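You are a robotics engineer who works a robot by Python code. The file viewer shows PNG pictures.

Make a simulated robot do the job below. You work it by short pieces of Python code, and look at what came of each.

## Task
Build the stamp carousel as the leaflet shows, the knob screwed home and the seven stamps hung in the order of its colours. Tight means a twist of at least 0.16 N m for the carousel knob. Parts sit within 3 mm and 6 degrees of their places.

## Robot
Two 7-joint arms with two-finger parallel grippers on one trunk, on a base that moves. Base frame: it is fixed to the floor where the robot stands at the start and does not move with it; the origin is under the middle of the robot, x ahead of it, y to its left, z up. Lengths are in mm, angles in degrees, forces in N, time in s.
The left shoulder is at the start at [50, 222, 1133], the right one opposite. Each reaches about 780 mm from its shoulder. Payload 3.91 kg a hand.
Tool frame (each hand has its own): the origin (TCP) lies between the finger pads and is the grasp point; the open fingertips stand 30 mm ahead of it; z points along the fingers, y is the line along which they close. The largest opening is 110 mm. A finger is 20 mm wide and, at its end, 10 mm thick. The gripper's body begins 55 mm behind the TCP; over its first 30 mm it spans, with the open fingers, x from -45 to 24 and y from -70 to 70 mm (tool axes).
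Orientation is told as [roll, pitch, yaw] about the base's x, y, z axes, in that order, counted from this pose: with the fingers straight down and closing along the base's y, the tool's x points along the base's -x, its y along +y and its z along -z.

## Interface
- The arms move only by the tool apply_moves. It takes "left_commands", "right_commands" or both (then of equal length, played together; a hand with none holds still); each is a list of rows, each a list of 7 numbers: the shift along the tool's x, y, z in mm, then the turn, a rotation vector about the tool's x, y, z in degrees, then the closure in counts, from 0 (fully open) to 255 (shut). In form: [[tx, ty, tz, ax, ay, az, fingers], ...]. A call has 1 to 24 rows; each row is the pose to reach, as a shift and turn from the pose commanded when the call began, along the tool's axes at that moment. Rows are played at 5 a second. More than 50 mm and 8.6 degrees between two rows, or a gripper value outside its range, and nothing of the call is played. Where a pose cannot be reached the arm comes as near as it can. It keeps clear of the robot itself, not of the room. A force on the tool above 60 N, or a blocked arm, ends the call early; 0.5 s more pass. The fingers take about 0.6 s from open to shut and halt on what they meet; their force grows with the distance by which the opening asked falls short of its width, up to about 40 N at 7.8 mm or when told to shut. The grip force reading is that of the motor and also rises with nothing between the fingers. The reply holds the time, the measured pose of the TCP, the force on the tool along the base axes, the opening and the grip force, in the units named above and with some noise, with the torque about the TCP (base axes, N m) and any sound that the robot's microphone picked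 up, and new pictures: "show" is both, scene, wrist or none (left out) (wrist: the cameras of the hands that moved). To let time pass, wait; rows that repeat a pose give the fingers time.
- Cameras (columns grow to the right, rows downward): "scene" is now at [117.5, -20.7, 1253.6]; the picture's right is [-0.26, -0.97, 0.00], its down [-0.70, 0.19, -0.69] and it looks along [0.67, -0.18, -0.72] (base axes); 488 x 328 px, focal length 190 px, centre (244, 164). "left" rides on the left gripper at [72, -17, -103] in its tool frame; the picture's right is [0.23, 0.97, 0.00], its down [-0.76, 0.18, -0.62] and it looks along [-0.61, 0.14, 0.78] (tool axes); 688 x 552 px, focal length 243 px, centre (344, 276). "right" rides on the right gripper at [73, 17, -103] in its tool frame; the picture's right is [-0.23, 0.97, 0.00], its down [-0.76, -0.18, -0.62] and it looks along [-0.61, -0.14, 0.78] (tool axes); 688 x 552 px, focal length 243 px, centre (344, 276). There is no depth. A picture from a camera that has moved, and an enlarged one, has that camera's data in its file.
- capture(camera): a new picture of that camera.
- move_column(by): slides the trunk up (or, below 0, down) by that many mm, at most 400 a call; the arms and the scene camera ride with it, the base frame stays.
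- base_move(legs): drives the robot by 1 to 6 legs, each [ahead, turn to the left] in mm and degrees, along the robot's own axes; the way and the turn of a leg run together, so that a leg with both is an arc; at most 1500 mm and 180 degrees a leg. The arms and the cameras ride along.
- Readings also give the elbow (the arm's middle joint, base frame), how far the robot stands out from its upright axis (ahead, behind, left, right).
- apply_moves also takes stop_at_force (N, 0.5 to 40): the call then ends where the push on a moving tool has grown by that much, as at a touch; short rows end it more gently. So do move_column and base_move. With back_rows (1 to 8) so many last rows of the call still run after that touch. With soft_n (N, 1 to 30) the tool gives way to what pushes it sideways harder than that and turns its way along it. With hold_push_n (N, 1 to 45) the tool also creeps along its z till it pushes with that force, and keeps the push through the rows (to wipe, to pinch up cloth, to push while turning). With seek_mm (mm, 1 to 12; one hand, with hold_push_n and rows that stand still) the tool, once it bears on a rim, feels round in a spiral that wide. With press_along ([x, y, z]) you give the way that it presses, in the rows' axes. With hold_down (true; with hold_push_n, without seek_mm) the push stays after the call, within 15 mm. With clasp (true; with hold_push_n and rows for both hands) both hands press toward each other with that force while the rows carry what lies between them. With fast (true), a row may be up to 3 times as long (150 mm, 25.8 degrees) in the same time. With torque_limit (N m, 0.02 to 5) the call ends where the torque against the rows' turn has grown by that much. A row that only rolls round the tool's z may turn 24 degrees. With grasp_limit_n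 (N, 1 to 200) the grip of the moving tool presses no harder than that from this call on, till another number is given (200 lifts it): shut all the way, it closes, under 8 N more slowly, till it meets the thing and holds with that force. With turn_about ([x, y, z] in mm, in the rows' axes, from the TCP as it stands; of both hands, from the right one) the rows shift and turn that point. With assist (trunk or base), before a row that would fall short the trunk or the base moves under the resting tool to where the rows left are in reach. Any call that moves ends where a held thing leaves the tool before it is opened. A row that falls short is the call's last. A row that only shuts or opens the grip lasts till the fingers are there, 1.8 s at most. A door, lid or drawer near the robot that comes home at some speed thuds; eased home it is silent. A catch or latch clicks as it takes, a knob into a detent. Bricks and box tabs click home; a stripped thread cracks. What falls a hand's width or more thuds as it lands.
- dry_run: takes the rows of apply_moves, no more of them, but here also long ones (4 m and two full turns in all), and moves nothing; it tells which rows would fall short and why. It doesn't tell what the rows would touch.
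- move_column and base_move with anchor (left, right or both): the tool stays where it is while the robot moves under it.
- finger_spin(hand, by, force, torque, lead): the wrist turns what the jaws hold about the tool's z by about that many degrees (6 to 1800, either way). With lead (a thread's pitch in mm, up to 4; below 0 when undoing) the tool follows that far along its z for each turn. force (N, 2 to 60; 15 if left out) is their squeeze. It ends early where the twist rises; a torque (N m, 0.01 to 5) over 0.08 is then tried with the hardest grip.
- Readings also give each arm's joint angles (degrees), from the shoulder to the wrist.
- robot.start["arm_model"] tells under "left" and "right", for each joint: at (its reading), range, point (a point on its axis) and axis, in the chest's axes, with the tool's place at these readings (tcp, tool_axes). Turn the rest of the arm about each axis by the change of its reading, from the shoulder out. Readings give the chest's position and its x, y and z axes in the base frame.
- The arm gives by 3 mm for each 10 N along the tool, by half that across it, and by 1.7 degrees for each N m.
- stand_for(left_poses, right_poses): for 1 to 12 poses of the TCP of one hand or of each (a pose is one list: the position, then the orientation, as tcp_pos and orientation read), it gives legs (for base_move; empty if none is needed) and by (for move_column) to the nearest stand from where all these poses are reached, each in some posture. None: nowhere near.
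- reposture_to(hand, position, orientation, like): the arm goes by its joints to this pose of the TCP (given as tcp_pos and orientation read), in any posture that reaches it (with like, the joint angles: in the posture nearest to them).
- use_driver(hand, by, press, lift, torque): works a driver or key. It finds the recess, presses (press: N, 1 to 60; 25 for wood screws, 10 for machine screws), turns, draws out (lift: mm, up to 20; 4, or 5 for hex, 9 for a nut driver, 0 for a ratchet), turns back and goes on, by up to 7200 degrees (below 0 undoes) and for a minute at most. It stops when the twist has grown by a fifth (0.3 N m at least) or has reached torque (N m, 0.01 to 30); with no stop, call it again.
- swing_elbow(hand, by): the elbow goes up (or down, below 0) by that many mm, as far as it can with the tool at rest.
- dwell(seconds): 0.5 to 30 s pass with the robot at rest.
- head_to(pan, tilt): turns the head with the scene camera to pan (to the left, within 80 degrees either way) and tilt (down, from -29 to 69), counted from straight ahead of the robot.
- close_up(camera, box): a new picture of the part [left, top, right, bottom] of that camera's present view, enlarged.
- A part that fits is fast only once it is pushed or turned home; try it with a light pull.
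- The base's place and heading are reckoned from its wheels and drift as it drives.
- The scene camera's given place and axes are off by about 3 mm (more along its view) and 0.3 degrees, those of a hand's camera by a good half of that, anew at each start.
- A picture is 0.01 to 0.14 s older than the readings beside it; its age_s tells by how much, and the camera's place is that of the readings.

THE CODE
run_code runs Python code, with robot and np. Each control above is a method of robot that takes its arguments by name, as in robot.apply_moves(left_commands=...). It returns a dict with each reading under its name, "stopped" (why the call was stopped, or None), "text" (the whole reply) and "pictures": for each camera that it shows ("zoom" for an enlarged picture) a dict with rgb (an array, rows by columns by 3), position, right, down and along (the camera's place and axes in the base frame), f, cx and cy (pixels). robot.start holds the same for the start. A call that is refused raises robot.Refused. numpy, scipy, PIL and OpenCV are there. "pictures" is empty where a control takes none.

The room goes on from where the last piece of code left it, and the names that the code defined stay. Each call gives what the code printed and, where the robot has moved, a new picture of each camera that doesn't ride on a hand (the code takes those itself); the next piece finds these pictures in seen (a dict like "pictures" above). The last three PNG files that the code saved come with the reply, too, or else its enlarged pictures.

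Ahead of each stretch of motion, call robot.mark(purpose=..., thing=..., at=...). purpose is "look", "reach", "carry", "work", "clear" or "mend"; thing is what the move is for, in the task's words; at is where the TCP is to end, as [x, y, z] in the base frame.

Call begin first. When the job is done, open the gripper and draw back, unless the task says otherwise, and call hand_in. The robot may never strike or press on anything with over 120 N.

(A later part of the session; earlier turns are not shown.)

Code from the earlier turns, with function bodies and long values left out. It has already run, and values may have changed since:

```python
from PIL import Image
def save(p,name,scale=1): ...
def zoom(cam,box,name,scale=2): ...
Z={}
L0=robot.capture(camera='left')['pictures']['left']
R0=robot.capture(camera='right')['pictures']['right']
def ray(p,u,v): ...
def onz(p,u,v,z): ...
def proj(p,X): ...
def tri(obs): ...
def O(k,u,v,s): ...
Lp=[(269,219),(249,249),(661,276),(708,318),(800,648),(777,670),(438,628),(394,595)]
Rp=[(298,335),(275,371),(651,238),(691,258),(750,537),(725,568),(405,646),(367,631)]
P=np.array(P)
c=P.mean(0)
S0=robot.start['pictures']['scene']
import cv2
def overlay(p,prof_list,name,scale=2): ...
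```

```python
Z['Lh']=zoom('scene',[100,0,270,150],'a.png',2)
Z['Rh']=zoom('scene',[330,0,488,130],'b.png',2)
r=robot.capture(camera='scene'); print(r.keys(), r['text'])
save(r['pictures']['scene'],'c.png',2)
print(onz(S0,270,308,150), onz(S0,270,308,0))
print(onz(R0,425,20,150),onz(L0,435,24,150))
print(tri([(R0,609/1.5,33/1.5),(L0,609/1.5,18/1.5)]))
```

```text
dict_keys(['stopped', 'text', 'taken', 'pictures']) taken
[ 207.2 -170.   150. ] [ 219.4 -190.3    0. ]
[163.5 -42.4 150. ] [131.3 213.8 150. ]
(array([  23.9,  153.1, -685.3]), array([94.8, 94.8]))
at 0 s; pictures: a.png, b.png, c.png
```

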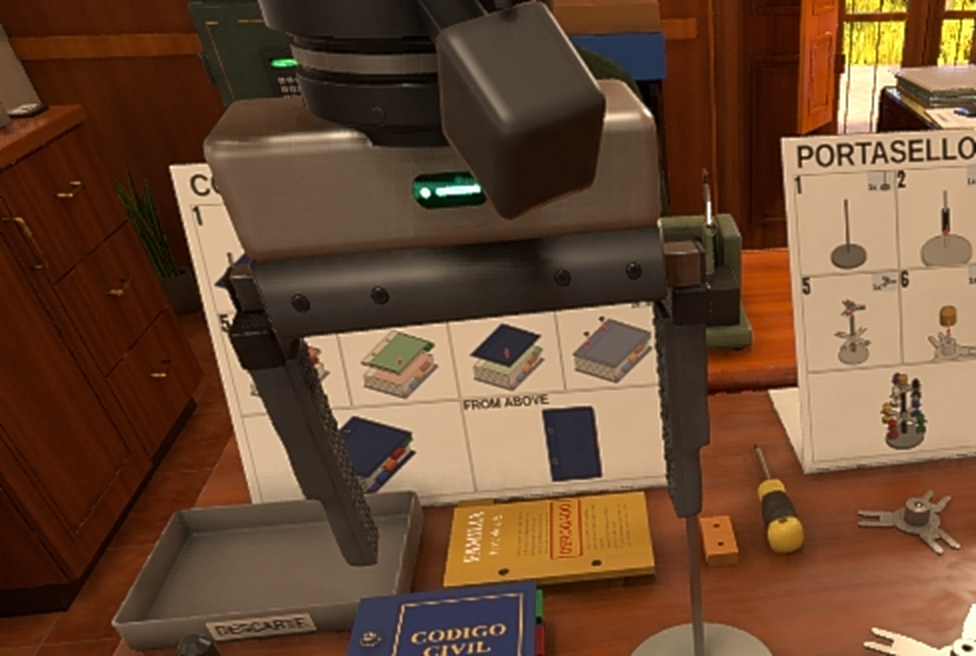

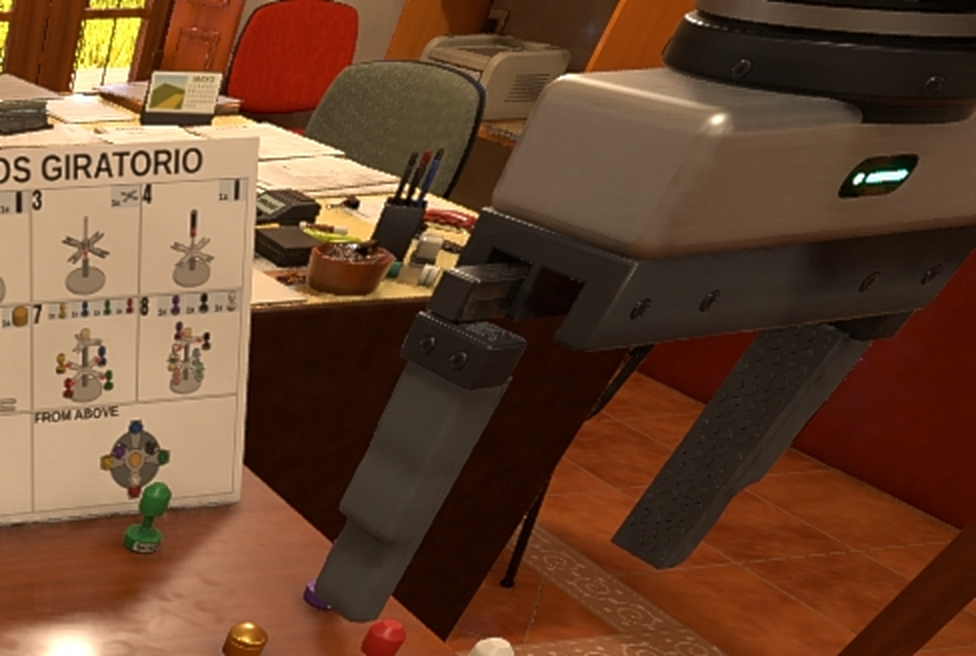

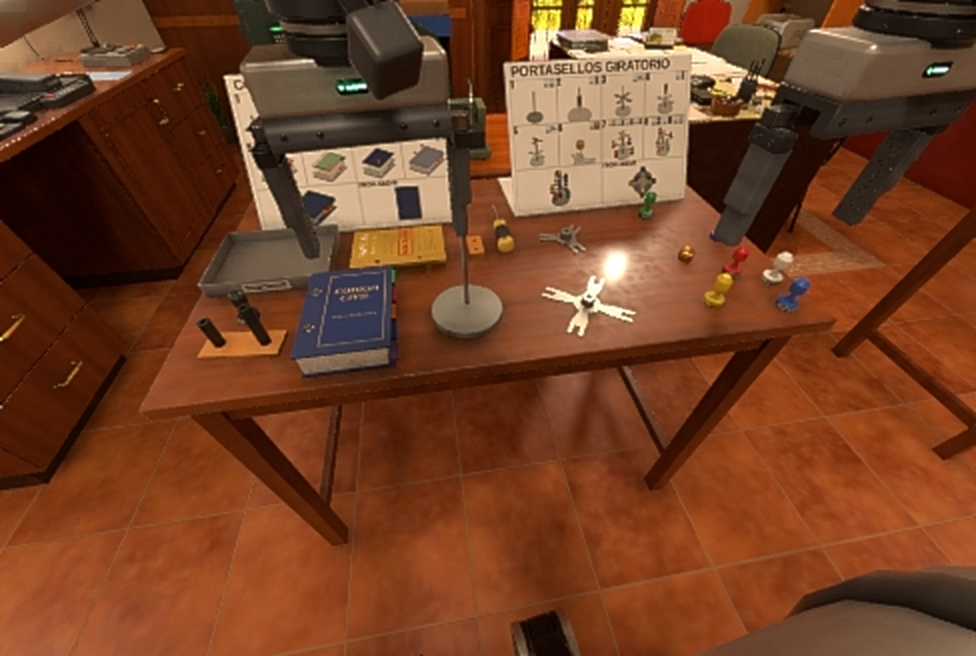

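```python
from scipy.spatial.transform import Rotation as Rot, Slerp
from scipy.optimize import least_squares
AM=robot.start['arm_model']
RD=np.diag([-1.,1,-1])
def ori2R(o): return Rot.from_euler('xyz',o,degrees=True).as_matrix()@RD
def R2ori(R): return Rot.from_matrix(R@RD).as_euler('xyz',degrees=True)
def Rz(a): return Rot.from_euler('z',a,degrees=True).as_matrix()
def HR(az,th):
    "fingers point toward azimuth az, tilted th from straight down, camera underneath"
    return Rz(az)@Rot.from_euler('y',-th,degrees=True).as_matrix()@RD
def rod(a,t):
    K=np.array([[0,-a[2],a[1]],[a[2],0,-a[0]],[-a[1],a[0],0]]); return np.eye(3)+np.sin(t)*K+(1-np.cos(t))*K@K
def fk(h,q):
    m=AM[h]; R=np.eye(3); t=np.zeros(3); pts=[]; ax=[]
    for i in range(7):
        a=np.array(m['axis'][i]); a=a/np.linalg.norm(a); p=np.array(m['point'][i])
        pts.append(R@p+t); ax.append(R@a)
        Ri=rod(a,np.radians(q[i]-m['at'][i])); t=R@(p-Ri@p)+t; R=R@Ri
    return R@np.array(m['tcp'])+t, R@np.array(m['tool_axes']).T, np.array(pts), np.array(ax)
def ik(h,p,R,q0,chest,head=0,iters=150,pull=0.02):
    Rc=Rz(head); p=Rc.T@(np.array(p)-chest); R=Rc.T@R
    rg=np.array(AM[h]['range']); q=np.array(q0,float); mid=rg.mean(1); half=(rg[:,1]-rg[:,0])/2
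    for it in range(iters):
        pp,RR,pts,ax=fk(h,q)
        e=np.r_[(p-pp),200*Rot.from_matrix(R@RR.T).as_rotvec()]
        J=np.vstack([np.cross(ax,pp-pts).T,200*ax.T])
        Ji=J.T@np.linalg.inv(J@J.T+100*np.eye(6))
        dq=Ji@e
        g=-((q-mid)/half)**5
        if it<iters-20: dq+= (np.eye(7)-np.linalg.pinv(J)@J)@g*pull*5
        s=np.max(np.abs(dq)); 
        if s>0.2: dq*=0.2/s
        q=np.clip(q+np.degrees(dq),rg[:,0],rg[:,1])
    pp,RR,pts,ax=fk(h,q)
    err=np.linalg.norm(np.r_[(p-pp),200*Rot.from_matrix(R@RR.T).as_rotvec()])
    return q,err,np.min(np.minimum(q-rg[:,0],rg[:,1]-q)),Rc@pts[3]+chest
print(HR(0,45)[:,2],HR(0,45)[:,0],R2ori(HR(30,45)))
def tcp_for(G,R,d=20): return np.array(G,float)-R[:,2]*d
qL=np.array(AM['left']['at']); qR=np.array(AM['right']['at'])
for dx in (80,120,160):
  ch=np.array([dx,0,1133.]); print('--- dx',dx)
  tests=[('left','short',(606,283,845),0,45),('left','poletop',(587,-108,1040),-45,45),('left','polebot',(587,-108,855),-45,45),('left','black',(662,250,842),0,45),('left','hang',(606,-75,975),-100,45),
   ('right','w4',(546,-314,813),20,45),('right','top',(587,-108,1015),45,45),('right','w3',(750,-361,813),-10,45),('right','knob',(622,-562,830),0,0),('right','knobtop',(587,-108,1020),0,0),
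   ('right','green',(775,-560,842),-30,45),('right','blue',(453,-648,842),-45,45),('right','f180',(523,-108,880),0,45),('right','f270',(587,-172,880),90,45),('right','f300',(606,-141,975),110,45),('right','u180',(549,-108,975),10,45)]
  for h,n,G,az,th in tests:
    R=HR(az,th); q,err,mg,el=ik(h,tcp_for(G,R),R,qL if h=='left' else qR,ch)
    print(h,n,q.round(0),round(err,1),round(mg),el.round(0))
```

```text
[ 0.7  0.  -0.7] [-0.7  0.  -0.7] [  0. -45.  30.]
--- dx 80
left short [ 53.  64. -74. 112.  29. -54.  64.] 0.0 32 [ 254.  480. 1048.]
left poletop [ 90.  14. -80.  96.  63. -65.  41.] 0.0 37 [ 424.  275. 1137.]
left polebot [ 62.  13. -80.  91.  37. -55.  38.] 0.0 36 [391. 271. 997.]
left black [ 58.  51. -74.  99.  31. -55.  60.] 0.0 45 [ 302.  443. 1030.]
left hang [ 75.  10. -62.  61. 101. -77. -55.] 0.0 33 [ 418.  256. 1064.]
right w4 [ -66.  108.   31.  114. -164.   18.  -99.] 46.2 0 [ 231. -502. 1159.]
right top [ -50.  136.   45.  114.  -85.   24. -159.] 0.0 11 [ 309. -420. 1267.]
right w3 [ -66.  147.   20.   70. -141.   14.  -65.] 136.6 0 [ 369. -378. 1219.]
right knob [ -66.  133.   51.   21.  -45.   82. -172.] 285.3 0 [ 330. -430. 1208.]
right knobtop [ -66.  147.   74.   80.  -69.   88. -128.] 73.1 0 [ 370. -368. 1234.]
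right green [ -66.  146.   14.   39.  -46.   14. -150.] 224.1 0 [ 365. -386. 1216.]
right blue [ -40.   64.   33.   98. -146.   51. -127.] 0.0 18 [  66. -494. 1029.]
right f180 [ -66.  147.   47.  130. -147.   71.  -55.] 73.8 0 [ 371. -372. 1225.]
right f270 [ -66.  116.   87.   96.  -35.   61. -172.] 380.1 0 [ 265. -482. 1192.]
right f300 [ -66.  124.  106.   91.  -38.   78. -172.] 381.8 0 [ 295. -457. 1213.]
right u180 [ -55.  146.   50.  129. -131.   56.  -78.] 0.0 1 [ 346. -376. 1269.]
--- dx 120
left short [ 50.  69. -74. 121.  25. -56.  69.] 0.0 23 [ 270.  493. 1057.]
left poletop [ 92.  15. -82. 105.  61. -67.  50.] 0.0 38 [ 462.  282. 1147.]
left polebot [ 60.  15. -82. 100.  32. -60.  44.] 0.0 38 [426. 280. 991.]
left black [ 55.  57. -74. 109.  27. -58.  65.] 0.0 35 [ 320.  460. 1034.]
left hang [ 72.  16. -64.  76. 100. -74. -47.] 0.0 39 [ 450.  285. 1053.]
right w4 [   5.   82.  -37.  121. -145.   27. -139.] 0.0 19 [ 190. -515. 1080.]
right top [ -41.  135.   38.  123.  -94.   21. -146.] 0.0 12 [ 327. -423. 1288.]
right w3 [ -66.  147.   18.   80. -155.   19.  -52.] 84.1 0 [ 409. -379. 1218.]
right knob [ -66.  126.   46.   39.  -51.   72. -172.] 203.1 0 [ 345. -455. 1196.]
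right knobtop [ -66.  147.   75.   90.  -69.   87. -121.] 35.9 0 [ 410. -368. 1234.]
right green [ -66.  144.   10.   50.  -65.    9. -130.] 151.3 0 [ 400. -395. 1214.]
right blue [ -44.   55.   42.  104. -146.   53. -135.] 0.0 18 [  69. -472. 1006.]
right f180 [ -66.  147.   47.  137. -149.   79.  -50.] 80.1 0 [ 411. -372. 1225.]
right f270 [ -66.  113.   82.  101.  -35.   58. -172.] 355.1 0 [ 292. -490. 1184.]
right f300 [ -66.  121.  102.   96.  -37.   75. -172.] 353.2 0 [ 323. -468. 1206.]
right u180 [ -54.  145.   50.  138. -133.   61.  -72.] 0.0 2 [ 381. -380. 1273.]
--- dx 160
left short [ 46.  74. -74. 128.  20. -57.  74.] 0.0 16 [ 286.  503. 1068.]
left poletop [ 95.  16. -84. 113.  60. -69.  58.] 0.0 31 [ 501.  284. 1161.]
left polebot [ 59.  16. -84. 108.  27. -64.  50.] 0.0 36 [461. 284. 984.]
left black [ 52.  61. -75. 118.  23. -60.  70.] 0.0 26 [ 338.  474. 1039.]
left hang [ 71.  20. -65.  88.  98. -71. -39.] 0.0 43 [ 483.  306. 1047.]
right w4 [ -40.   77.    6.  127. -146.   29. -144.] 0.0 17 [ 184. -513. 1070.]
right top [ -35.  134.   34.  132. -105.   21. -133.] 0.0 12 [ 347. -429. 1298.]
right w3 [ -66.  144.   18.   90. -162.   25.  -49.] 46.6 0 [ 440. -393. 1215.]
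right knob [ -66.  119.   41.   54.  -59.   67. -172.] 133.1 0 [ 359. -476. 1183.]
right knobtop [ -60.  147.   71.  100.  -66.   83. -116.] 15.2 0 [ 439. -368. 1256.]
right green [ -66.  142.    5.   61. -108.    7.  -87.] 79.4 0 [ 432. -405. 1210.]
right blue [ -48.   46.   49.  108. -144.   53. -142.] 0.0 18 [  75. -448.  992.]
right f180 [ -66.  147.   47.  144. -150.   87.  -44.] 100.6 0 [ 451. -372. 1225.]
right f270 [ -66.  109.   77.  107.  -36.   54. -172.] 332.6 0 [ 318. -497. 1176.]
right f300 [ -66.  118.   97.  102.  -36.   72. -172.] 327.8 0 [ 351. -477. 1198.]
right u180 [ -53.  146.   51.  144. -134.   67.  -66.] 11.1 0 [ 420. -377. 1277.]
at 0 s; pictures: none, as the robot has not moved
```

```python
rng=np.random.default_rng(0)
def multi(h,p,R,ch,n=25,head=0):
    rg=np.array(AM[h]['range']); out=[]
    for i in range(n):
        q,err,mg,el=ik(h,p,R,rng.uniform(rg[:,0],rg[:,1]),ch,head,iters=120)
        if err<1 and not any(np.abs(q-o[0]).max()<25 for o in out): out.append((q,mg,el))
    out.sort(key=lambda o:-o[1]); return out
ch=np.array([120,0,1133.])
for h,n,G,az,th in tests[5:]:
    R=HR(az,th); print(n)
    for q,mg,el in multi(h,tcp_for(G,R),R,ch,14)[:3]: print('   ',q.round(0),round(mg),el.round(0))
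```

```text
w4
    [ 49.  85. -84. 121.  28. -24.  52.] 23 [ 206. -517. 1104.]
    [  -6.   10.   24.  121. -141.   81.  148.] 23 [ 157. -284.  841.]
    [  -1.   80.  -31.  121. -143.   28. -142.] 21 [ 186. -514. 1073.]
top
    [ 49.  41. -33. 123.  64. -84.  14.] 21 [ 356. -409.  993.]
    [ 103.   58.  -98.  123. -102.   47. -153.] 19 [ 340. -464. 1169.]
    [  80.   57.  -72.  123. -106.   59. -157.] 15 [ 346. -462. 1108.]
w3
    [ 39.  42. -39.  78.  28. -53.  37.] 62 [ 326. -412.  963.]
    [ 72.  52. -95.  78.  39. -39.  66.] 52 [ 359. -444. 1069.]
    [ 31.   3.  18.  78.   0. -64. -10.] 26 [ 340. -245.  889.]
knob
    [ 81.  20.  97.  33.  92.  81. 126.] 31 [ 438. -344. 1086.]
    [ 75.  52. -81.  33.  88. -81. -20.] 31 [ 362. -446. 1086.]
    [ 59.  41. -10.  33.  29. -95. -29.] 20 [ 374. -414. 1031.]
knobtop
    [ 109.   29.  -98.   90.  -73.   91. -120.] 24 [ 427. -348. 1219.]
    [107.  29. -95.  90. 105. -93.  61.] 22 [ 429. -349. 1210.]
green
    [ 69.  48. -79.  41.  58. -37.  38.] 39 [ 372. -429. 1060.]
    [ 51.  33.  -8.  41.  17. -50.  14.] 39 [ 378. -381.  989.]
    [  77.   48. -100.   41. -111.   32. -137.] 35 [ 379. -429. 1082.]
blue
    [-21.  37.  45. 104.  28. -66.  21.] 40 [ 102. -413.  914.]
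    [ 35. 106. -78. 104.  23. -30. 102.] 40 [ 138. -514. 1186.]
    [ 74.   7. 107. 104. -25. -69. -83.] 30 [ 450. -279. 1046.]
f180
    [  91.   34. -118.  136. -153.   87.  -66.] 8 [ 427. -373. 1129.]
    [  4.   7. -33. 136. -16. -97.  28.] 8 [ 210. -250.  839.]
    [  26.   29.  -54.  136.    1. -102.   59.] 8 [ 298. -354.  898.]
f270
    [ 58.  55. -65.  90. -67.  67. 113.] 48 [ 332. -455. 1042.]
    [ 40.  45. -35.  90.  97. -82. -63.] 33 [ 323. -425.  977.]
    [105. -21. 132.  90.  95.  94.  25.] 2 [ 447. -128. 1192.]
f300
    [ 90.  43. -92.  75. -45.  81.  97.] 34 [ 400. -412. 1132.]
    [ 75.  41. -67.  74. 120. -90. -76.] 25 [ 400. -405. 1081.]
    [115. -19. 137.  75.  77. 102.  31.] 4 [ 435. -138. 1241.]
u180
    [  98.   45. -101.  138. -135.   79.  -90.] 6 [ 392. -420. 1162.]
    [ 79.  45. -81. 138.  41. -89.  79.] 6 [ 389. -420. 1092.]
    [-54. 145.  51. 138.  47. -62. 107.] 2 [ 382. -382. 1269.]
at 0 s; pictures: none, as the robot has not moved
```

```python
def raw(cam,box): return robot.close_up(camera=cam,box=box)['pictures']['zoom']
def zc(cam,u,v,mag=6):
    W,H=(488,328) if cam=='scene' else (688,552)
    w,h=W/mag/2,H/mag/2
    u=min(max(u,w),W-w); v=min(max(v,h),H-h)
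    return raw(cam,[float(u-w),float(v-h),float(u+w),float(v+h)])
def bright(p,g=0.6): 
    q=dict(p); q['rgb']=(255*(np.asarray(p['rgb'])/255.)**g).astype(np.uint8); return q
Z['Lf1']=zc('left',245,220); Z['Lf2']=zc('left',430,255); Z['Rf1']=zc('right',250,255); Z['Rf2']=zc('right',440,220)
def side(ps,name,g=0.6):
    Image.fromarray(np.hstack([bright(p,g)['rgb'] for p in ps])).save(name)
side([Z['Lf1'],Z['Lf2']],'a.png'); side([Z['Rf1'],Z['Rf2']],'b.png')
for h,ks in (('left',('Lf1','Lf2')),('right',('Rf1','Rf2'))):
    p=np.array(robot.start[h+'_tcp_pos']); R=ori2R(robot.start[h+'_orientation'])
    for k,s in zip(ks,(-1,1)):
        print(k,Z[k]['position'],R.T@(Z[k]['position']-p),[proj(Z[k],p+R@np.array([x,s*55,30])) for x in (10,-10)])
```

```text
Lf1 [ 331.1  -26.6 1208.6] [  71.8  -15.9 -101.6] [array([374.4, 162. ]), array([375.9, 350.5])]
Lf2 [ 331.1  -26.6 1208.6] [  71.8  -15.9 -101.6] [array([362. , 187.2]), array([281.6, 340.2])]
Rf1 [ 252.3 -317.6 1214.5] [  72.1   16.  -102.5] [array([371. , 183.5]), array([451.3, 335.9])]
Rf2 [ 252.3 -317.6 1214.5] [  72.1   16.  -102.5] [array([321.7, 158.3]), array([320.7, 345.7])]
at 0 s; pictures: a.png, b.png
```

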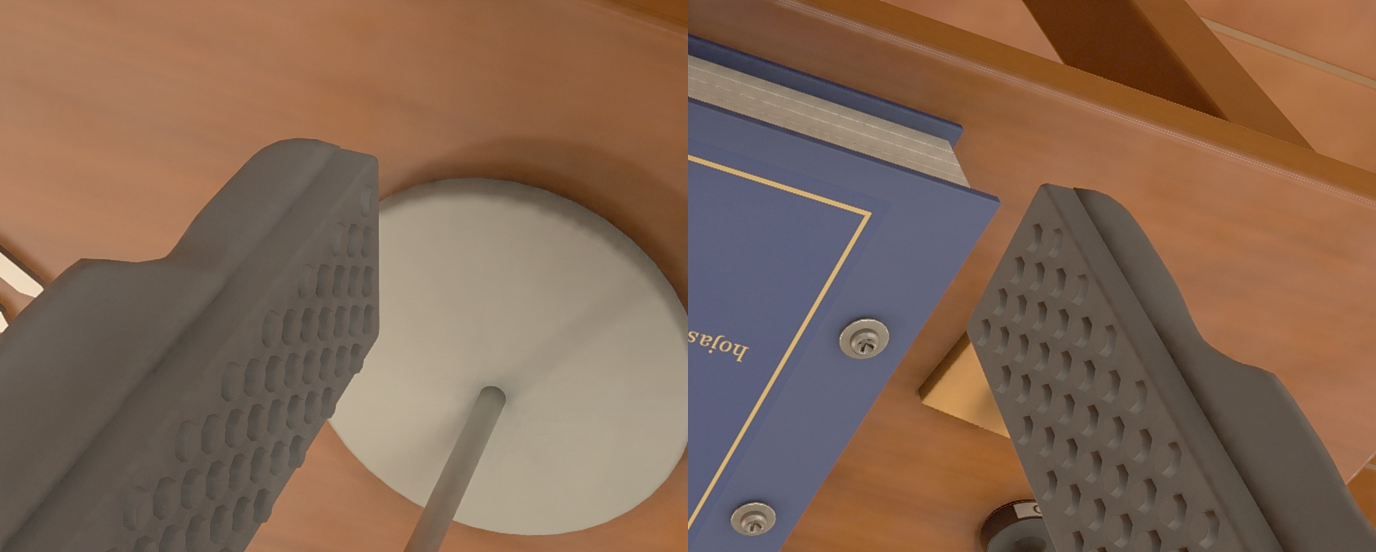

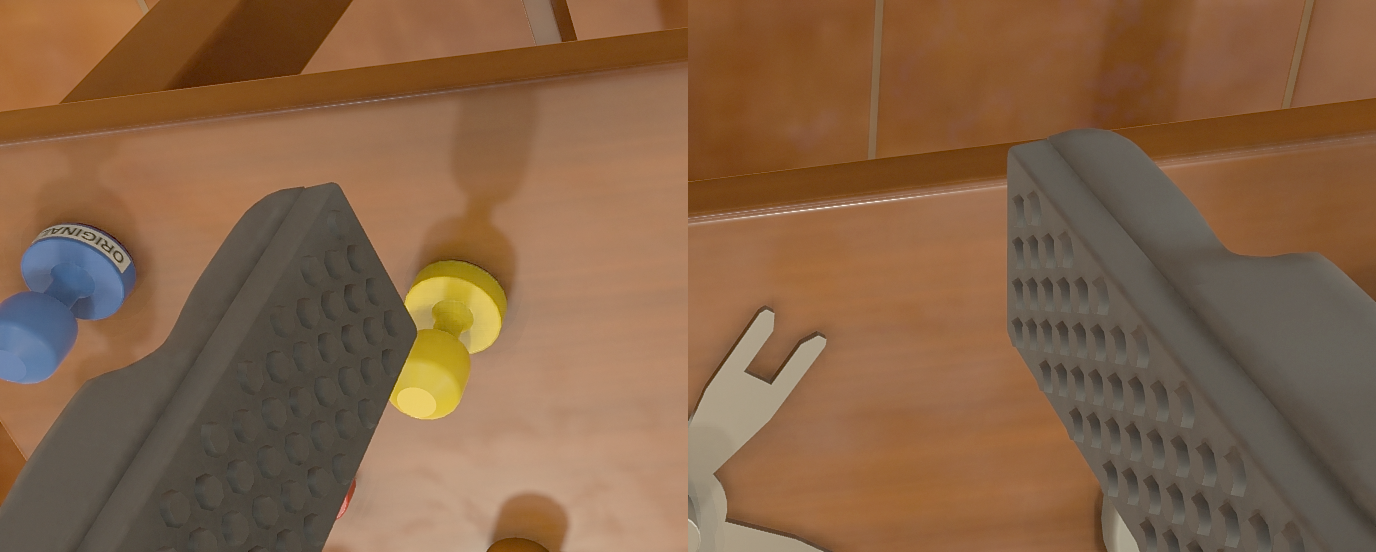

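```python
obsF={'left':[('Lf1',(378,157),(10,-55)),('Lf1',(380,335),(-10,-55)),('Lf2',(355,183),(10,55)),('Lf2',(279,332),(-10,55))],
      'right':[('Rf1',(338,182),(10,-55)),('Rf1',(417,333),(-10,-55)),('Rf2',(320,148),(10,55)),('Rf2',(320,335),(-10,55))]}
def camR(p): return np.stack([p['right'],p['down'],p['along']],1).astype(float)
CAMT={}
for h in obsF:
    R=ori2R(robot.start[h+'_orientation']); k0=obsF[h][0][0]
    Rct=R.T@camR(Z[k0]); print(h,'cam axes in tool\n',np.array2string(Rct.T,precision=4))
    def f(x):
        e=[]
        for k,uv,(a,b) in obsF[h]:
            d=Rct.T@(np.array([a*x[3],b,30])-x[:3]); e+=[Z[k]['cx']+Z[k]['f']*d[0]/d[2]-uv[0],Z[k]['cy']+Z[k]['f']*d[1]/d[2]-uv[1]]
        return e
    s=least_squares(f,[72,0,-103,1]); print(np.round(s.x,2),s.x[3],s.fun)
    CAMT[h]=s.x[:3]
for i in range(3):
    p=robot.capture(camera='right')['pictures']['right']; print(repr(p['position'].tolist()),p['along'].tolist(),p['age_s'])
print(robot.dry_run(right_commands=[[0,0,10,0,0,0,0]]))
```

```text
left cam axes in tool
 [[ 0.2261  0.9741 -0.0003]
 [-0.7629  0.177  -0.6219]
 [-0.6057  0.1409  0.783 ]]
[  71.7  -15.8 -103.1    1. ] 0.9590637186771253 [-0.1  1.3 -0.9  3.3  0.6 -1.2  0.4 -3.8]
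right cam axes in tool
 [[-0.2255  0.9742 -0.0033]
 [-0.7614 -0.1785 -0.6232]
 [-0.6078 -0.1381  0.7821]]
[ 68.9  17.2 -98.7   1. ] 0.9564123933763163 [-1.4 -0.   1.4 -0.5  0.5  0.6 -0.4 -0.2]
[252.3, -317.6, 1214.5] [0.6062, -0.1405, -0.7829] 0.019
[252.3, -317.6, 1214.5] [0.6062, -0.1405, -0.7829] 0.019
[252.3, -317.6, 1214.5] [0.6062, -0.1405, -0.7829] 0.019
{'stopped': None, 'text': 'every row is in reach', 'every row is in reach': '', 'pictures': {}}
at 0 s; pictures: scene
```

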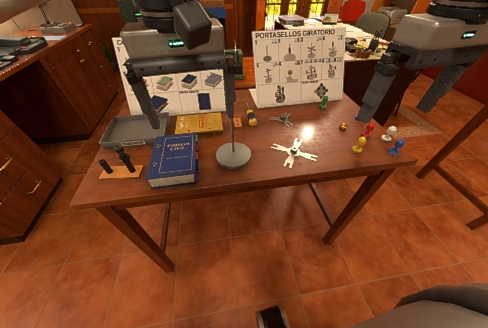

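```python
RCT={'left':None,'right':None}; CG={}; DEL={}
for h,k in (('left','Lf1'),('right','Rf1')):
    R=ori2R(robot.start[h+'_orientation']); U,_,Vt=np.linalg.svd(R.T@camR(Z[k])); RCT[h]=U@Vt
    CG[h]=R.T@(Z[k]['position']-np.array(robot.start[h+'_tcp_pos']))
SAMP={'left':[],'right':[]}
def sample(r):
    for h in ('left','right'):
        p=raw(h,[0,0,688,552]) if False else robot.capture(camera=h)['pictures'][h]
        R=ori2R(r[h+'_orientation']); SAMP[h].append((R.T@(p['position']-np.array(r[h+'_tcp_pos'])),R.T@camR(p)))
sample(robot.start)
def brief(r,hs=('left','right')):
    print('t',r['time'],'stopped',r['stopped'],'chest',r['chest position'])
    for h in hs: print(' ',h,r[h+'_tcp_pos'],r[h+'_orientation'],'F',r[h+'_wrist_force'],'M',r[h+'_moment'],'w',r[h+'_gripper_width'],'g',r[h+'_grasp_force'],'q',r[h+'_joint angles'])
    known=('time','left_','right_','trunk','robot x','stands','chest','head pan')
    for l in r['text'].splitlines():
        if not l.startswith(known): print('  |',l)
robot.mark(purpose='reach',thing='short sleeve',at=[523,-10,1107])
r=robot.base_move(legs=[[120,0]])
print(r['text']); sample(r); last=r
save(robot.capture(camera='left')['pictures']['left'],'a.png',1.5)
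save(robot.capture(camera='right')['pictures']['right'],'b.png',1.5)
save(robot.capture(camera='scene')['pictures']['scene'],'c.png',2)
```

```text
time: 1.7
left_tcp_pos: [521.3, -11.0, 1105.8]
left_orientation: [0.1, 0.0, 0.0]
left_wrist_force: [0.2, 1.1, 0.1]
left_moment: [-0.01, -0.03, 0.02]
left_gripper_width: 110.0
left_grasp_force: 0.1
left_joint angles: [103.2, 10.1, -75.3, 86.7, 102.5, -107.4, 80.2]
left_elbow: [455.3, 254.7, 1201.3]
right_tcp_pos: [441.6, -335.3, 1111.2]
right_orientation: [-0.1, 0.1, -0.1]
right_wrist_force: [-0.7, -0.6, 0.2]
right_moment: [0.02, 0.01, 0.0]
right_gripper_width: 109.9
right_grasp_force: 0.1
right_joint angles: [-7.6, 114.0, 29.2, 117.0, -59.3, 96.3, -143.4]
right_elbow: [203.0, -489.6, 1259.9]
trunk travel left (down, up): [-375.0, 107.0]
robot x, y, heading: [117.0, -0.4, -0.3]
stands out: [448.0, 293.0, 318.0, 563.0]
chest position: [118.2, 0.4, 1133.7]
chest axes: [[1.0, -0.0015, 0.0003], [0.0015, 1.0, 0.0], [-0.0003, 0.0, 1.0]]
head pan, tilt: [-15.0, 46.4]
at 2 s; pictures: scene, a.png, b.png, c.png
```

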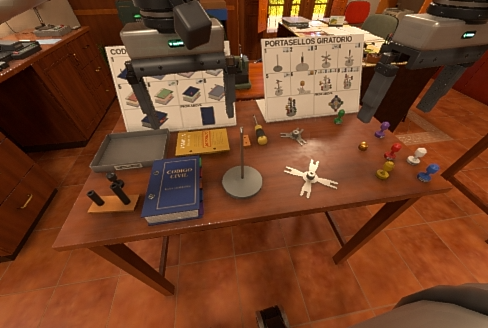

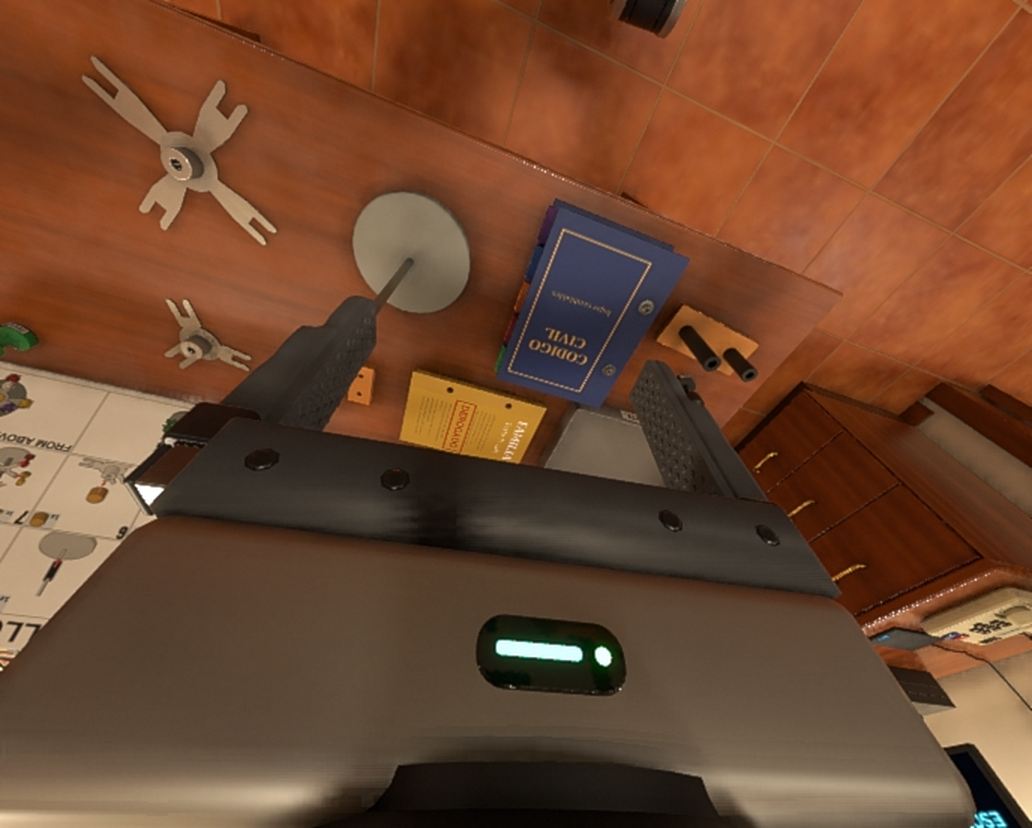

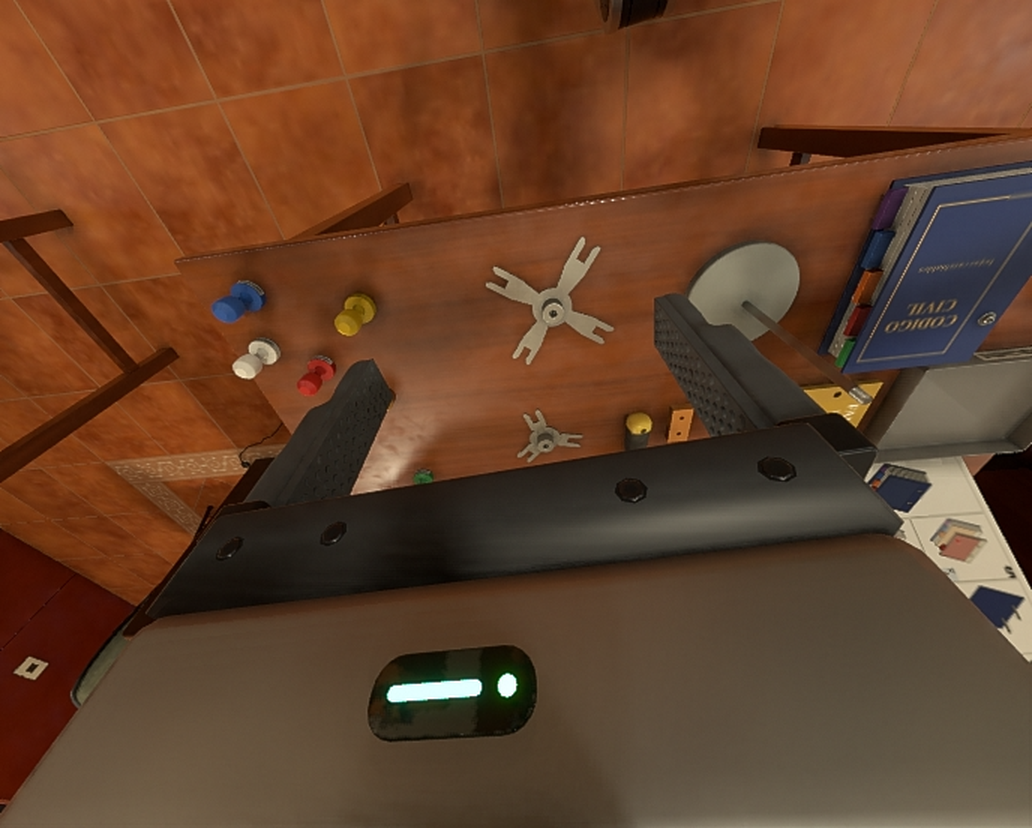

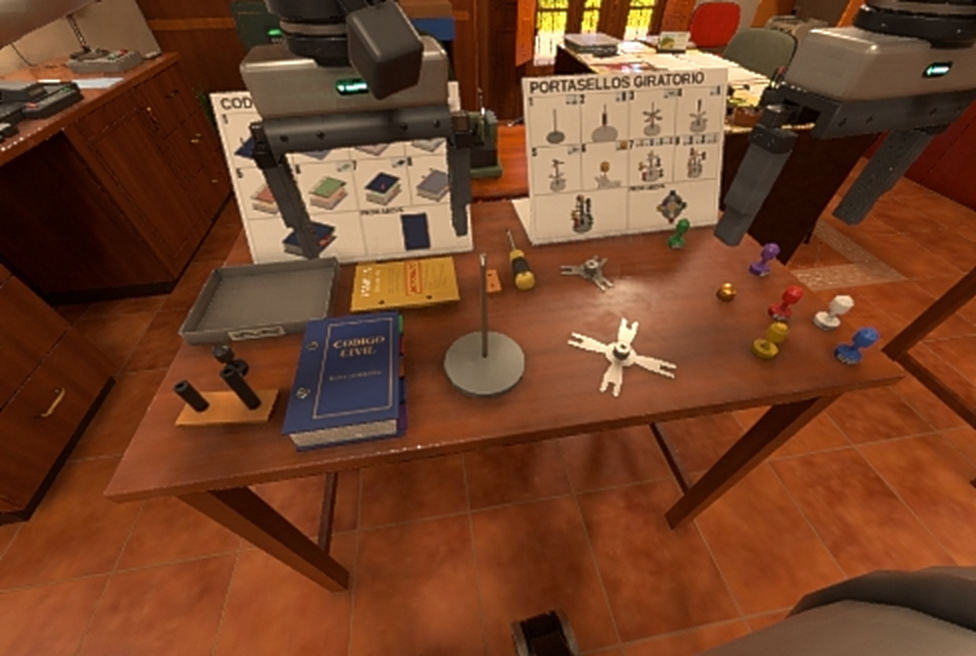

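```python
T={}
def tile(name,cam,u,v,n=320,mag=6):
    p=zc(cam,u,v,mag); full=FULL[cam]
    # crop n x n about the wanted point
    uu=p['cx']+(u-full['cx'])*p['f']/full['f']; vv=p['cy']+(v-full['cy'])*p['f']/full['f']
    H,W=p['rgb'].shape[:2]
    x0=int(min(max(uu-n/2,0),W-n)); y0=int(min(max(vv-n/2,0),H-n))
    q=dict(p); q['rgb']=np.asarray(p['rgb'])[y0:y0+n,x0:x0+n]; q['cx']=p['cx']-x0; q['cy']=p['cy']-y0; q['cam']=cam
    T[name]=q; return q
def mosaic(names,fn,cols=4,g=0.7):
    n=T[names[0]]['rgb'].shape[0]; rows=-(-len(names)//cols); M=np.zeros((rows*n,cols*n,3),np.uint8)
    for i,k in enumerate(names):
        im=bright(T[k],g)['rgb'].copy(); cv2.putText(im,k,(3,14),cv2.FONT_HERSHEY_SIMPLEX,0.5,(0,255,0),1)
        T[k]['off']=((i%cols)*n,(i//cols)*n)
        M[(i//cols)*n:(i//cols+1)*n,(i%cols)*n:(i%cols+1)*n]=im
    Image.fromarray(M).save(fn)
def snap():
    global FULL
    FULL={c:dict(robot.capture(camera=c)['pictures'][c],cam=c) for c in ('scene','left','right')}
snap(); F1=FULL
S=dict(w4=(311,175),w3=(297,132),ptop=(242,132),pfoot=(242,177),sh=(93,196),lo=(116,188),black=(113,178),knob=(363,146),yel=(386,170),blue=(428,172),red=(393,151),white=(417,156),
       pur=(383,130),green=(340,117),scr1=(151,196),scr2=(156,172),lf1=(152,126),lf2=(230,116),rf1=(365,118),rf2=(425,108))
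for k,(u,v) in S.items(): tile('S_'+k,'scene',u,v,n=240)
mosaic(['S_'+k for k in S],'a.png',cols=5)
Lc=dict(w4=(119,108),w3=(128,233),pfoot=(272,175),sh=(494,246),lo=(470,238),scr1=(431,205),scr2=(406,247))
for k,(u,v) in Lc.items(): tile('L_'+k,'left',u,v,n=240)
mosaic(['L_'+k for k in Lc],'b.png',cols=4)
Rc=dict(w4=(369,207),w3=(363,293),ptop=(573,264),pfoot=(499,204),yel=(234,212),blue=(155,203),red=(208,251),white=(167,240),scr1=(658,213))
for k,(u,v) in Rc.items(): tile('R_'+k,'right',u,v,n=240)
mosaic(['R_'+k for k in Rc],'c.png',cols=5)
```

```text
at 2 s; pictures: a.png, b.png, c.png
```

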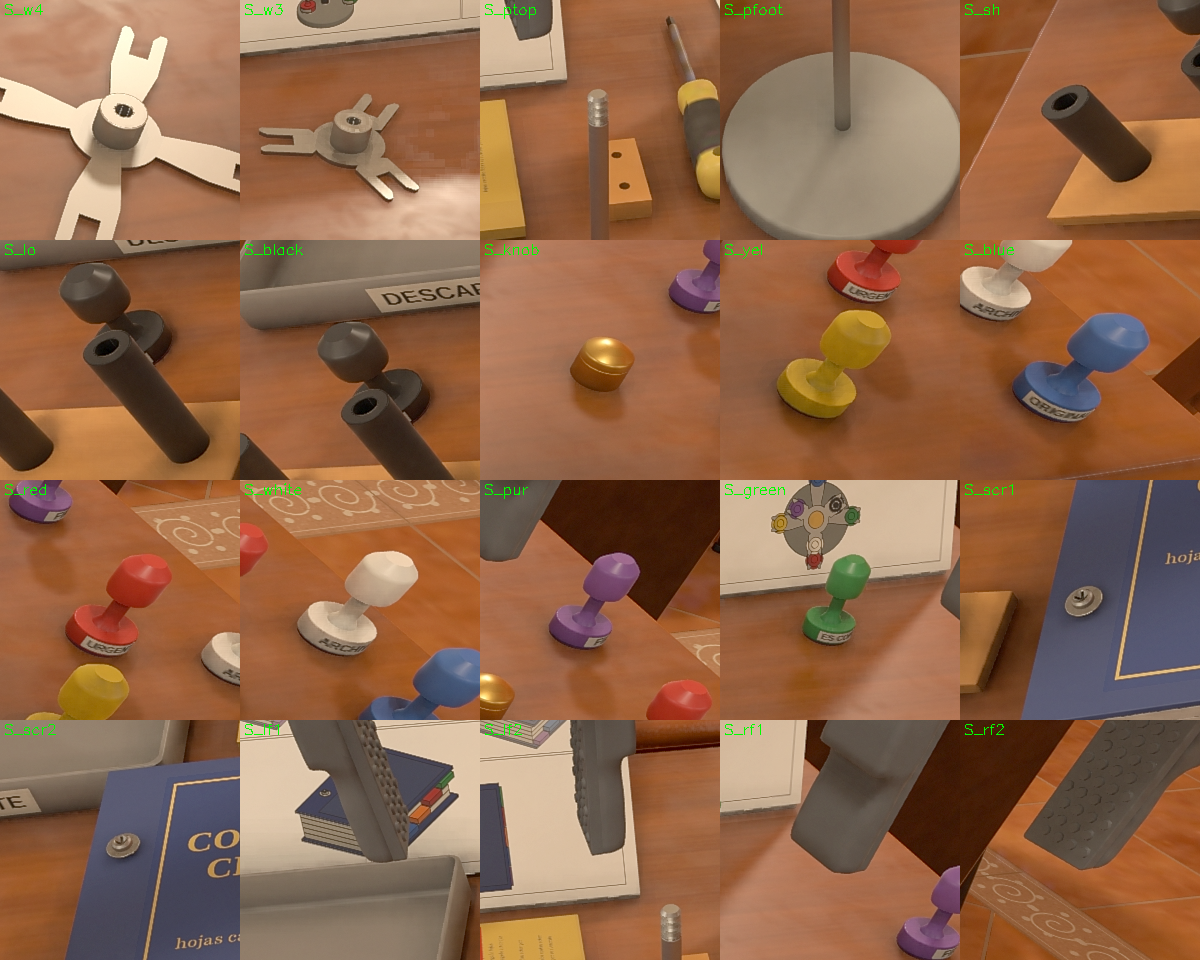

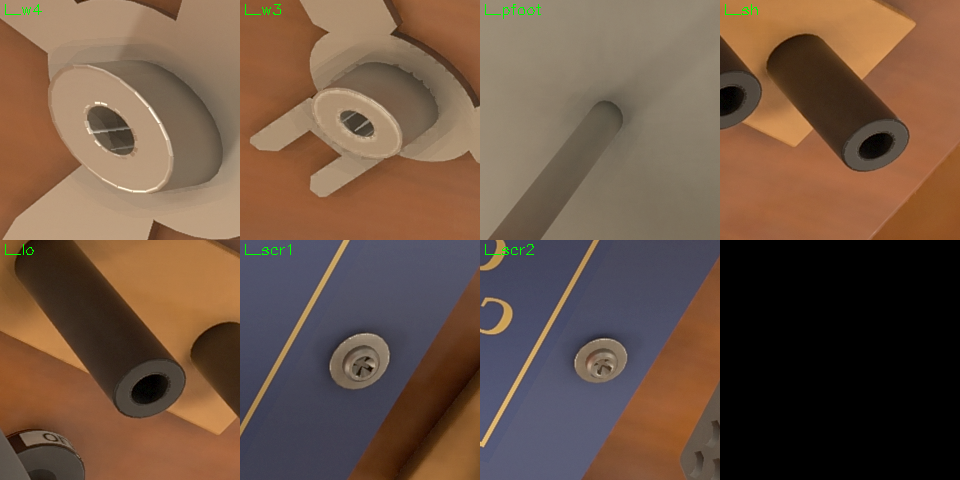

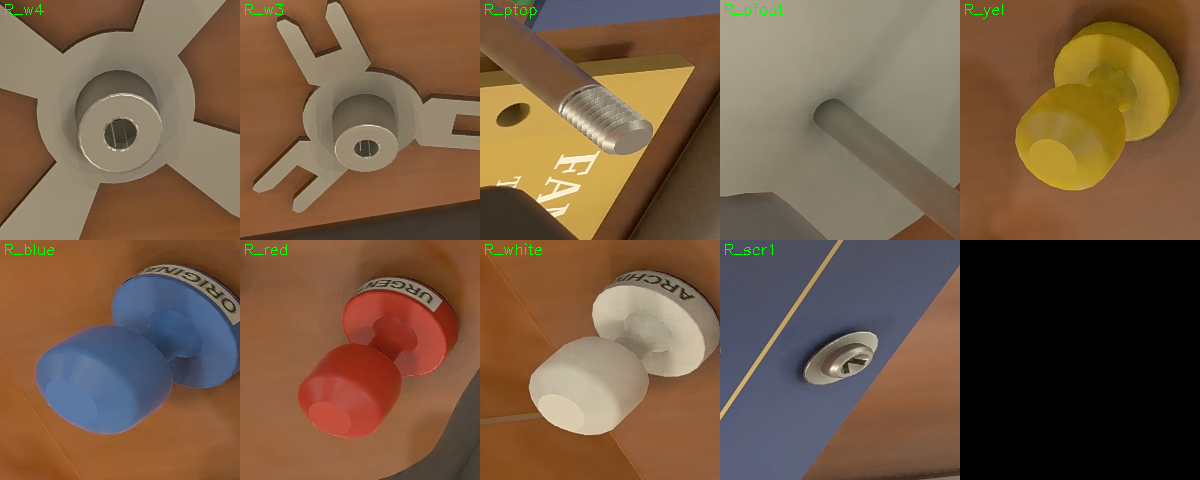

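```python
OBS=[]  # (feature, picture, u, v, sigma_px)
def add(feat,k,u,v,s=1.0):
    ox,oy=T[k].get('off',(0,0)); OBS.append((feat,T[k],u-ox+0.5,v-oy+0.5,s))
for k,(u,v) in dict(w4=(124,110),w3=(353,120),ptop=(597,94),pfoot=(843,124),sh=(1065,101),lo=(107,350),yel=(869,321),blue=(1121,322),red=(152,563),white=(398,559),scr1=(1080,595),scr2=(121,841)).items(): add(k,'S_'+k,u,v,1.2)
for k,(u,v) in dict(w4=(110,129),w3=(357,123),pfoot=(607,117),sh=(876,144),lo=(150,388),scr1=(363,365),scr2=(603,366)).items(): add(k,'L_'+k,u,v)
for k,(u,v) in dict(w4=(120,134),w3=(366,148),ptop=(631,137),pfoot=(829,114),yel=(1053,161),blue=(71,404),red=(331,420),white=(561,412),scr1=(854,364)).items(): add(k,'R_'+k,u,v)
CAL={c:np.zeros(6) for c in ('scene','left','right')}
def fix(p,cal=None,cam=None):
    c=(cal or CAL)[cam or p['cam']]; R=camR(p); U,_,Vt=np.linalg.svd(R); R=U@Vt
    R2=R@Rot.from_rotvec(np.radians(c[3:6])).as_matrix()
    q=dict(p); q['position']=np.array(p['position'])+R@c[:3]; q['right'],q['down'],q['along']=R2.T; return q
def toolpose(p,h):
    R=camR(p); U,_,Vt=np.linalg.svd(R); R=U@Vt@RCT[h].T
    return np.array(p['position'])-R@CG[h],R
def updT():
    for h in SAMP:
        CG[h]=np.mean([s[0] for s in SAMP[h]],0); U,_,Vt=np.linalg.svd(np.mean([s[1] for s in SAMP[h]],0)); RCT[h]=U@Vt
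updT(); print([s[0] for s in SAMP['left']],[s[0] for s in SAMP['right']])
FING=[]
for h in obsF:
    for k,uv,(a,b) in obsF[h]:
        p,R=toolpose(Z[k],h); FING.append((dict(Z[k],cam=h),uv,h,Z[k],np.array([a*0.96,b,30.]),2.0))
FING+=[(T['S_rf2'],(1024-960,835-720),'right',F1['right'],np.array([-9.6,-55,30.]),3),(T['S_rf2'],(1081-960,869-720),'right',F1['right'],np.array([9.6,-55,30.]),3),(T['S_lf1'],(392-240,861-720),'left',F1['left'],np.array([9.6,55,30.]),4)]
FE={}
def bundle(verbose=True):
    feats=sorted({o[0] for o in OBS if sum(1 for q in OBS if q[0]==o[0])>1})
    x0=[CAL[c] for c in CAL]+[FE.get(f,tri([(fix(o[1]),o[2],o[3]) for o in OBS if o[0]==f])[0]) for f in feats]
    def unpack(x): return {c:x[6*i:6*i+6] for i,c in enumerate(CAL)},{f:x[18+3*i:21+3*i] for i,f in enumerate(feats)}
    def fun(x,raw_=False):
        cal,fe=unpack(x); e=[]
        for f,p,u,v,s in OBS:
            if f in fe: e+=list((proj(fix(p,cal),fe[f])-(u,v))/s)
        for p,uv,h,ph,X,s in FING:
            t,R=toolpose(ph,h); e+=list((proj(fix(p,cal),t+R@X)-uv)/s)
        for c in cal:
            k=1 if c=='scene' else 0.6
            e+=list(cal[c]/(k*np.array([2,2,4,.2,.2,.2])))
        return np.array(e)
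    s=least_squares(fun,np.concatenate(x0),loss='soft_l1',f_scale=2); cal,fe=unpack(s.x); CAL.update(cal); FE.update(fe)
    if verbose:
        for c in CAL: print(c,np.array2string(CAL[c],precision=2))
        for f in feats: print(f,FE[f],[ (o[1]['cam'][0],tuple(np.round(proj(fix(o[1]),FE[f])-(o[2],o[3]),1).tolist())) for o in OBS if o[0]==f])
        print('fing',[np.round(proj(fix(p),toolpose(ph,h)[0]+toolpose(ph,h)[1]@X)-uv,1).tolist() for p,uv,h,ph,X,s in FING])
bundle()
```

```text
[array([  71.8,  -15.9, -101.6]), array([  71.4,  -15.9, -104. ])] [array([  72.1,   16. , -102.5]), array([  71.2,   18.6, -103.2])]
scene [ 2.48 -1.56  0.77  0.06 -0.38 -0.1 ]
left [ 0.86 -0.03 -0.17 -0.07 -0.22  0.12]
right [-1.51 -0.19  4.44  0.11  0.81 -0.11]
blue [ 454.7 -635.8  861.9] [('s', (1.3, 0.8)), ('r', (0.4, 0.3))]
lo [598.1 220.  874.1] [('s', (-0.9, -0.4)), ('l', (-0.4, -0.3))]
pfoot [ 578.1 -106.2  830.4] [('s', (-1.7, -1.7)), ('l', (0.8, -4.5)), ('r', (-0.4, 2.4))]
ptop [ 578.5 -106.6 1003.7] [('s', (0.1, 0.3)), ('r', (0.0, 0.1))]
red [ 554.6 -604.7  864.4] [('s', (-1.1, -1.2)), ('r', (-0.4, -0.5))]
scr1 [597.5 153.8 809.9] [('s', (-1.3, 0.7)), ('l', (-34.0, 61.8)), ('r', (0.3, -233.5))]
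scr2 [646.2 129.4 847.7] [('s', (0.8, 0.2)), ('l', (0.3, 0.2))]
sh [612.4 288.4 850.1] [('s', (1.0, 0.6)), ('l', (0.4, 0.4))]
w3 [ 738.8 -353.   828.1] [('s', (2.3, 1.0)), ('l', (0.5, -0.6)), ('r', (0.3, 1.7))]
w4 [ 543.7 -310.7  825.1] [('s', (-0.0, 1.1)), ('l', (-0.3, 0.4)), ('r', (0.2, -0.2))]
white [ 515.1 -655.6  867.7] [('s', (-1.2, -1.0)), ('r', (-0.4, -0.4))]
yel [ 494.5 -522.8  861.9] [('s', (-0.8, -0.8)), ('r', (-0.3, -0.3))]
fing [[-0.8, 2.1], [-0.8, 4.1], [1.8, -2.6], [1.7, -4.7], [-0.0, -2.8], [1.6, -2.2], [0.5, 3.4], [-2.2, 1.8], [1.5, 1.7], [3.3, 1.9], [11.9, -9.7]]
at 2 s; pictures: none, as the robot has not moved
```

```python
OBS[:]=[(('scr2',)+o[1:] if (o[0]=='scr1' and o[1]['cam']=='right') else o) for o in OBS]
for c in CAL: CAL[c]=np.zeros(6)
FE.clear(); bundle()
for c in F1: print(c,F1[c]['position'],np.array2string(F1[c]['along'],precision=4),np.array2string(F1[c]['right'],precision=4))
for p in (S0,L0,R0): print(p['position'],np.array2string(p['along'],precision=4),np.array2string(p['right'],precision=4))
```

```text
scene [ 0.29 -2.32  1.05 -0.04 -0.11  0.11]
left [ 0.51  0.17 -0.24  0.02 -0.05 -0.08]
right [ 0.39 -0.59  4.73 -0.01  0.14 -0.03]
blue [ 454.2 -644.7  856.4] [('s', (3.0, 1.3)), ('r', (0.7, 0.5))]
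lo [593.8 215.6 880.3] [('s', (-1.3, -0.6)), ('l', (-0.5, -0.4))]
pfoot [ 581.2 -107.5  824.8] [('s', (-1.2, 0.0)), ('l', (-0.4, 0.2)), ('r', (-0.1, -0.4))]
ptop [ 581.2 -107.5 1000.8] [('s', (0.5, 1.8)), ('r', (0.2, 0.5))]
red [ 556.9 -614.3  858. ] [('s', (-1.2, -1.3)), ('r', (-0.4, -0.5))]
scr1 [562.5 134.9 854.7] [('s', (0.4, 0.1)), ('l', (0.1, 0.1))]
scr2 [641.7 126.9 854. ] [('s', (-0.7, -1.0)), ('l', (-0.2, 0.2)), ('r', (-0.1, -0.6))]
sh [607.  281.6 857.9] [('s', (0.8, 0.5)), ('l', (0.3, 0.3))]
w3 [ 745.3 -358.2  821. ] [('s', (0.4, 1.1)), ('l', (0.2, -0.5)), ('r', (0.2, 1.3))]
w4 [ 545.6 -313.6  821.3] [('s', (0.1, 0.2)), ('l', (-0.1, 0.2)), ('r', (0.0, -0.2))]
white [ 516.7 -667.5  860.5] [('s', (-0.5, -0.4)), ('r', (-0.2, -0.2))]
yel [ 495.1 -528.3  857.5] [('s', (-0.9, -0.9)), ('r', (-0.3, -0.3))]
fing [[0.4, 0.0], [-0.6, 2.2], [1.0, -0.0], [0.4, -2.6], [-0.9, -0.5], [2.0, -0.7], [0.1, 0.7], [-0.9, 0.2], [-0.7, -0.4], [1.1, -0.4], [12.3, -7.7]]
scene [ 235.6  -20.5 1253.7] [ 0.6666 -0.1791 -0.7236] [-0.2595 -0.9657 -0.0001]
left [ 449.9  -27.1 1209.8] [ 0.6064  0.1405 -0.7827] [-0.2268  0.974  -0.001 ]
right [ 370.6 -316.4 1214.5] [ 0.6065 -0.1436 -0.7821] [ 0.23    0.9732 -0.0003]
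[ 117.5  -20.7 1253.6] [ 0.6666 -0.178  -0.7238] [-0.258  -0.9661  0.    ]
[ 331.1  -26.6 1208.6] [ 0.6055  0.1433 -0.7828] [-0.2278  0.9737  0.002 ]
[ 252.3 -317.6 1214.5] [ 0.6062 -0.1405 -0.7829] [0.2272 0.9738 0.0012]
at 2 s; pictures: none, as the robot has not moved
```

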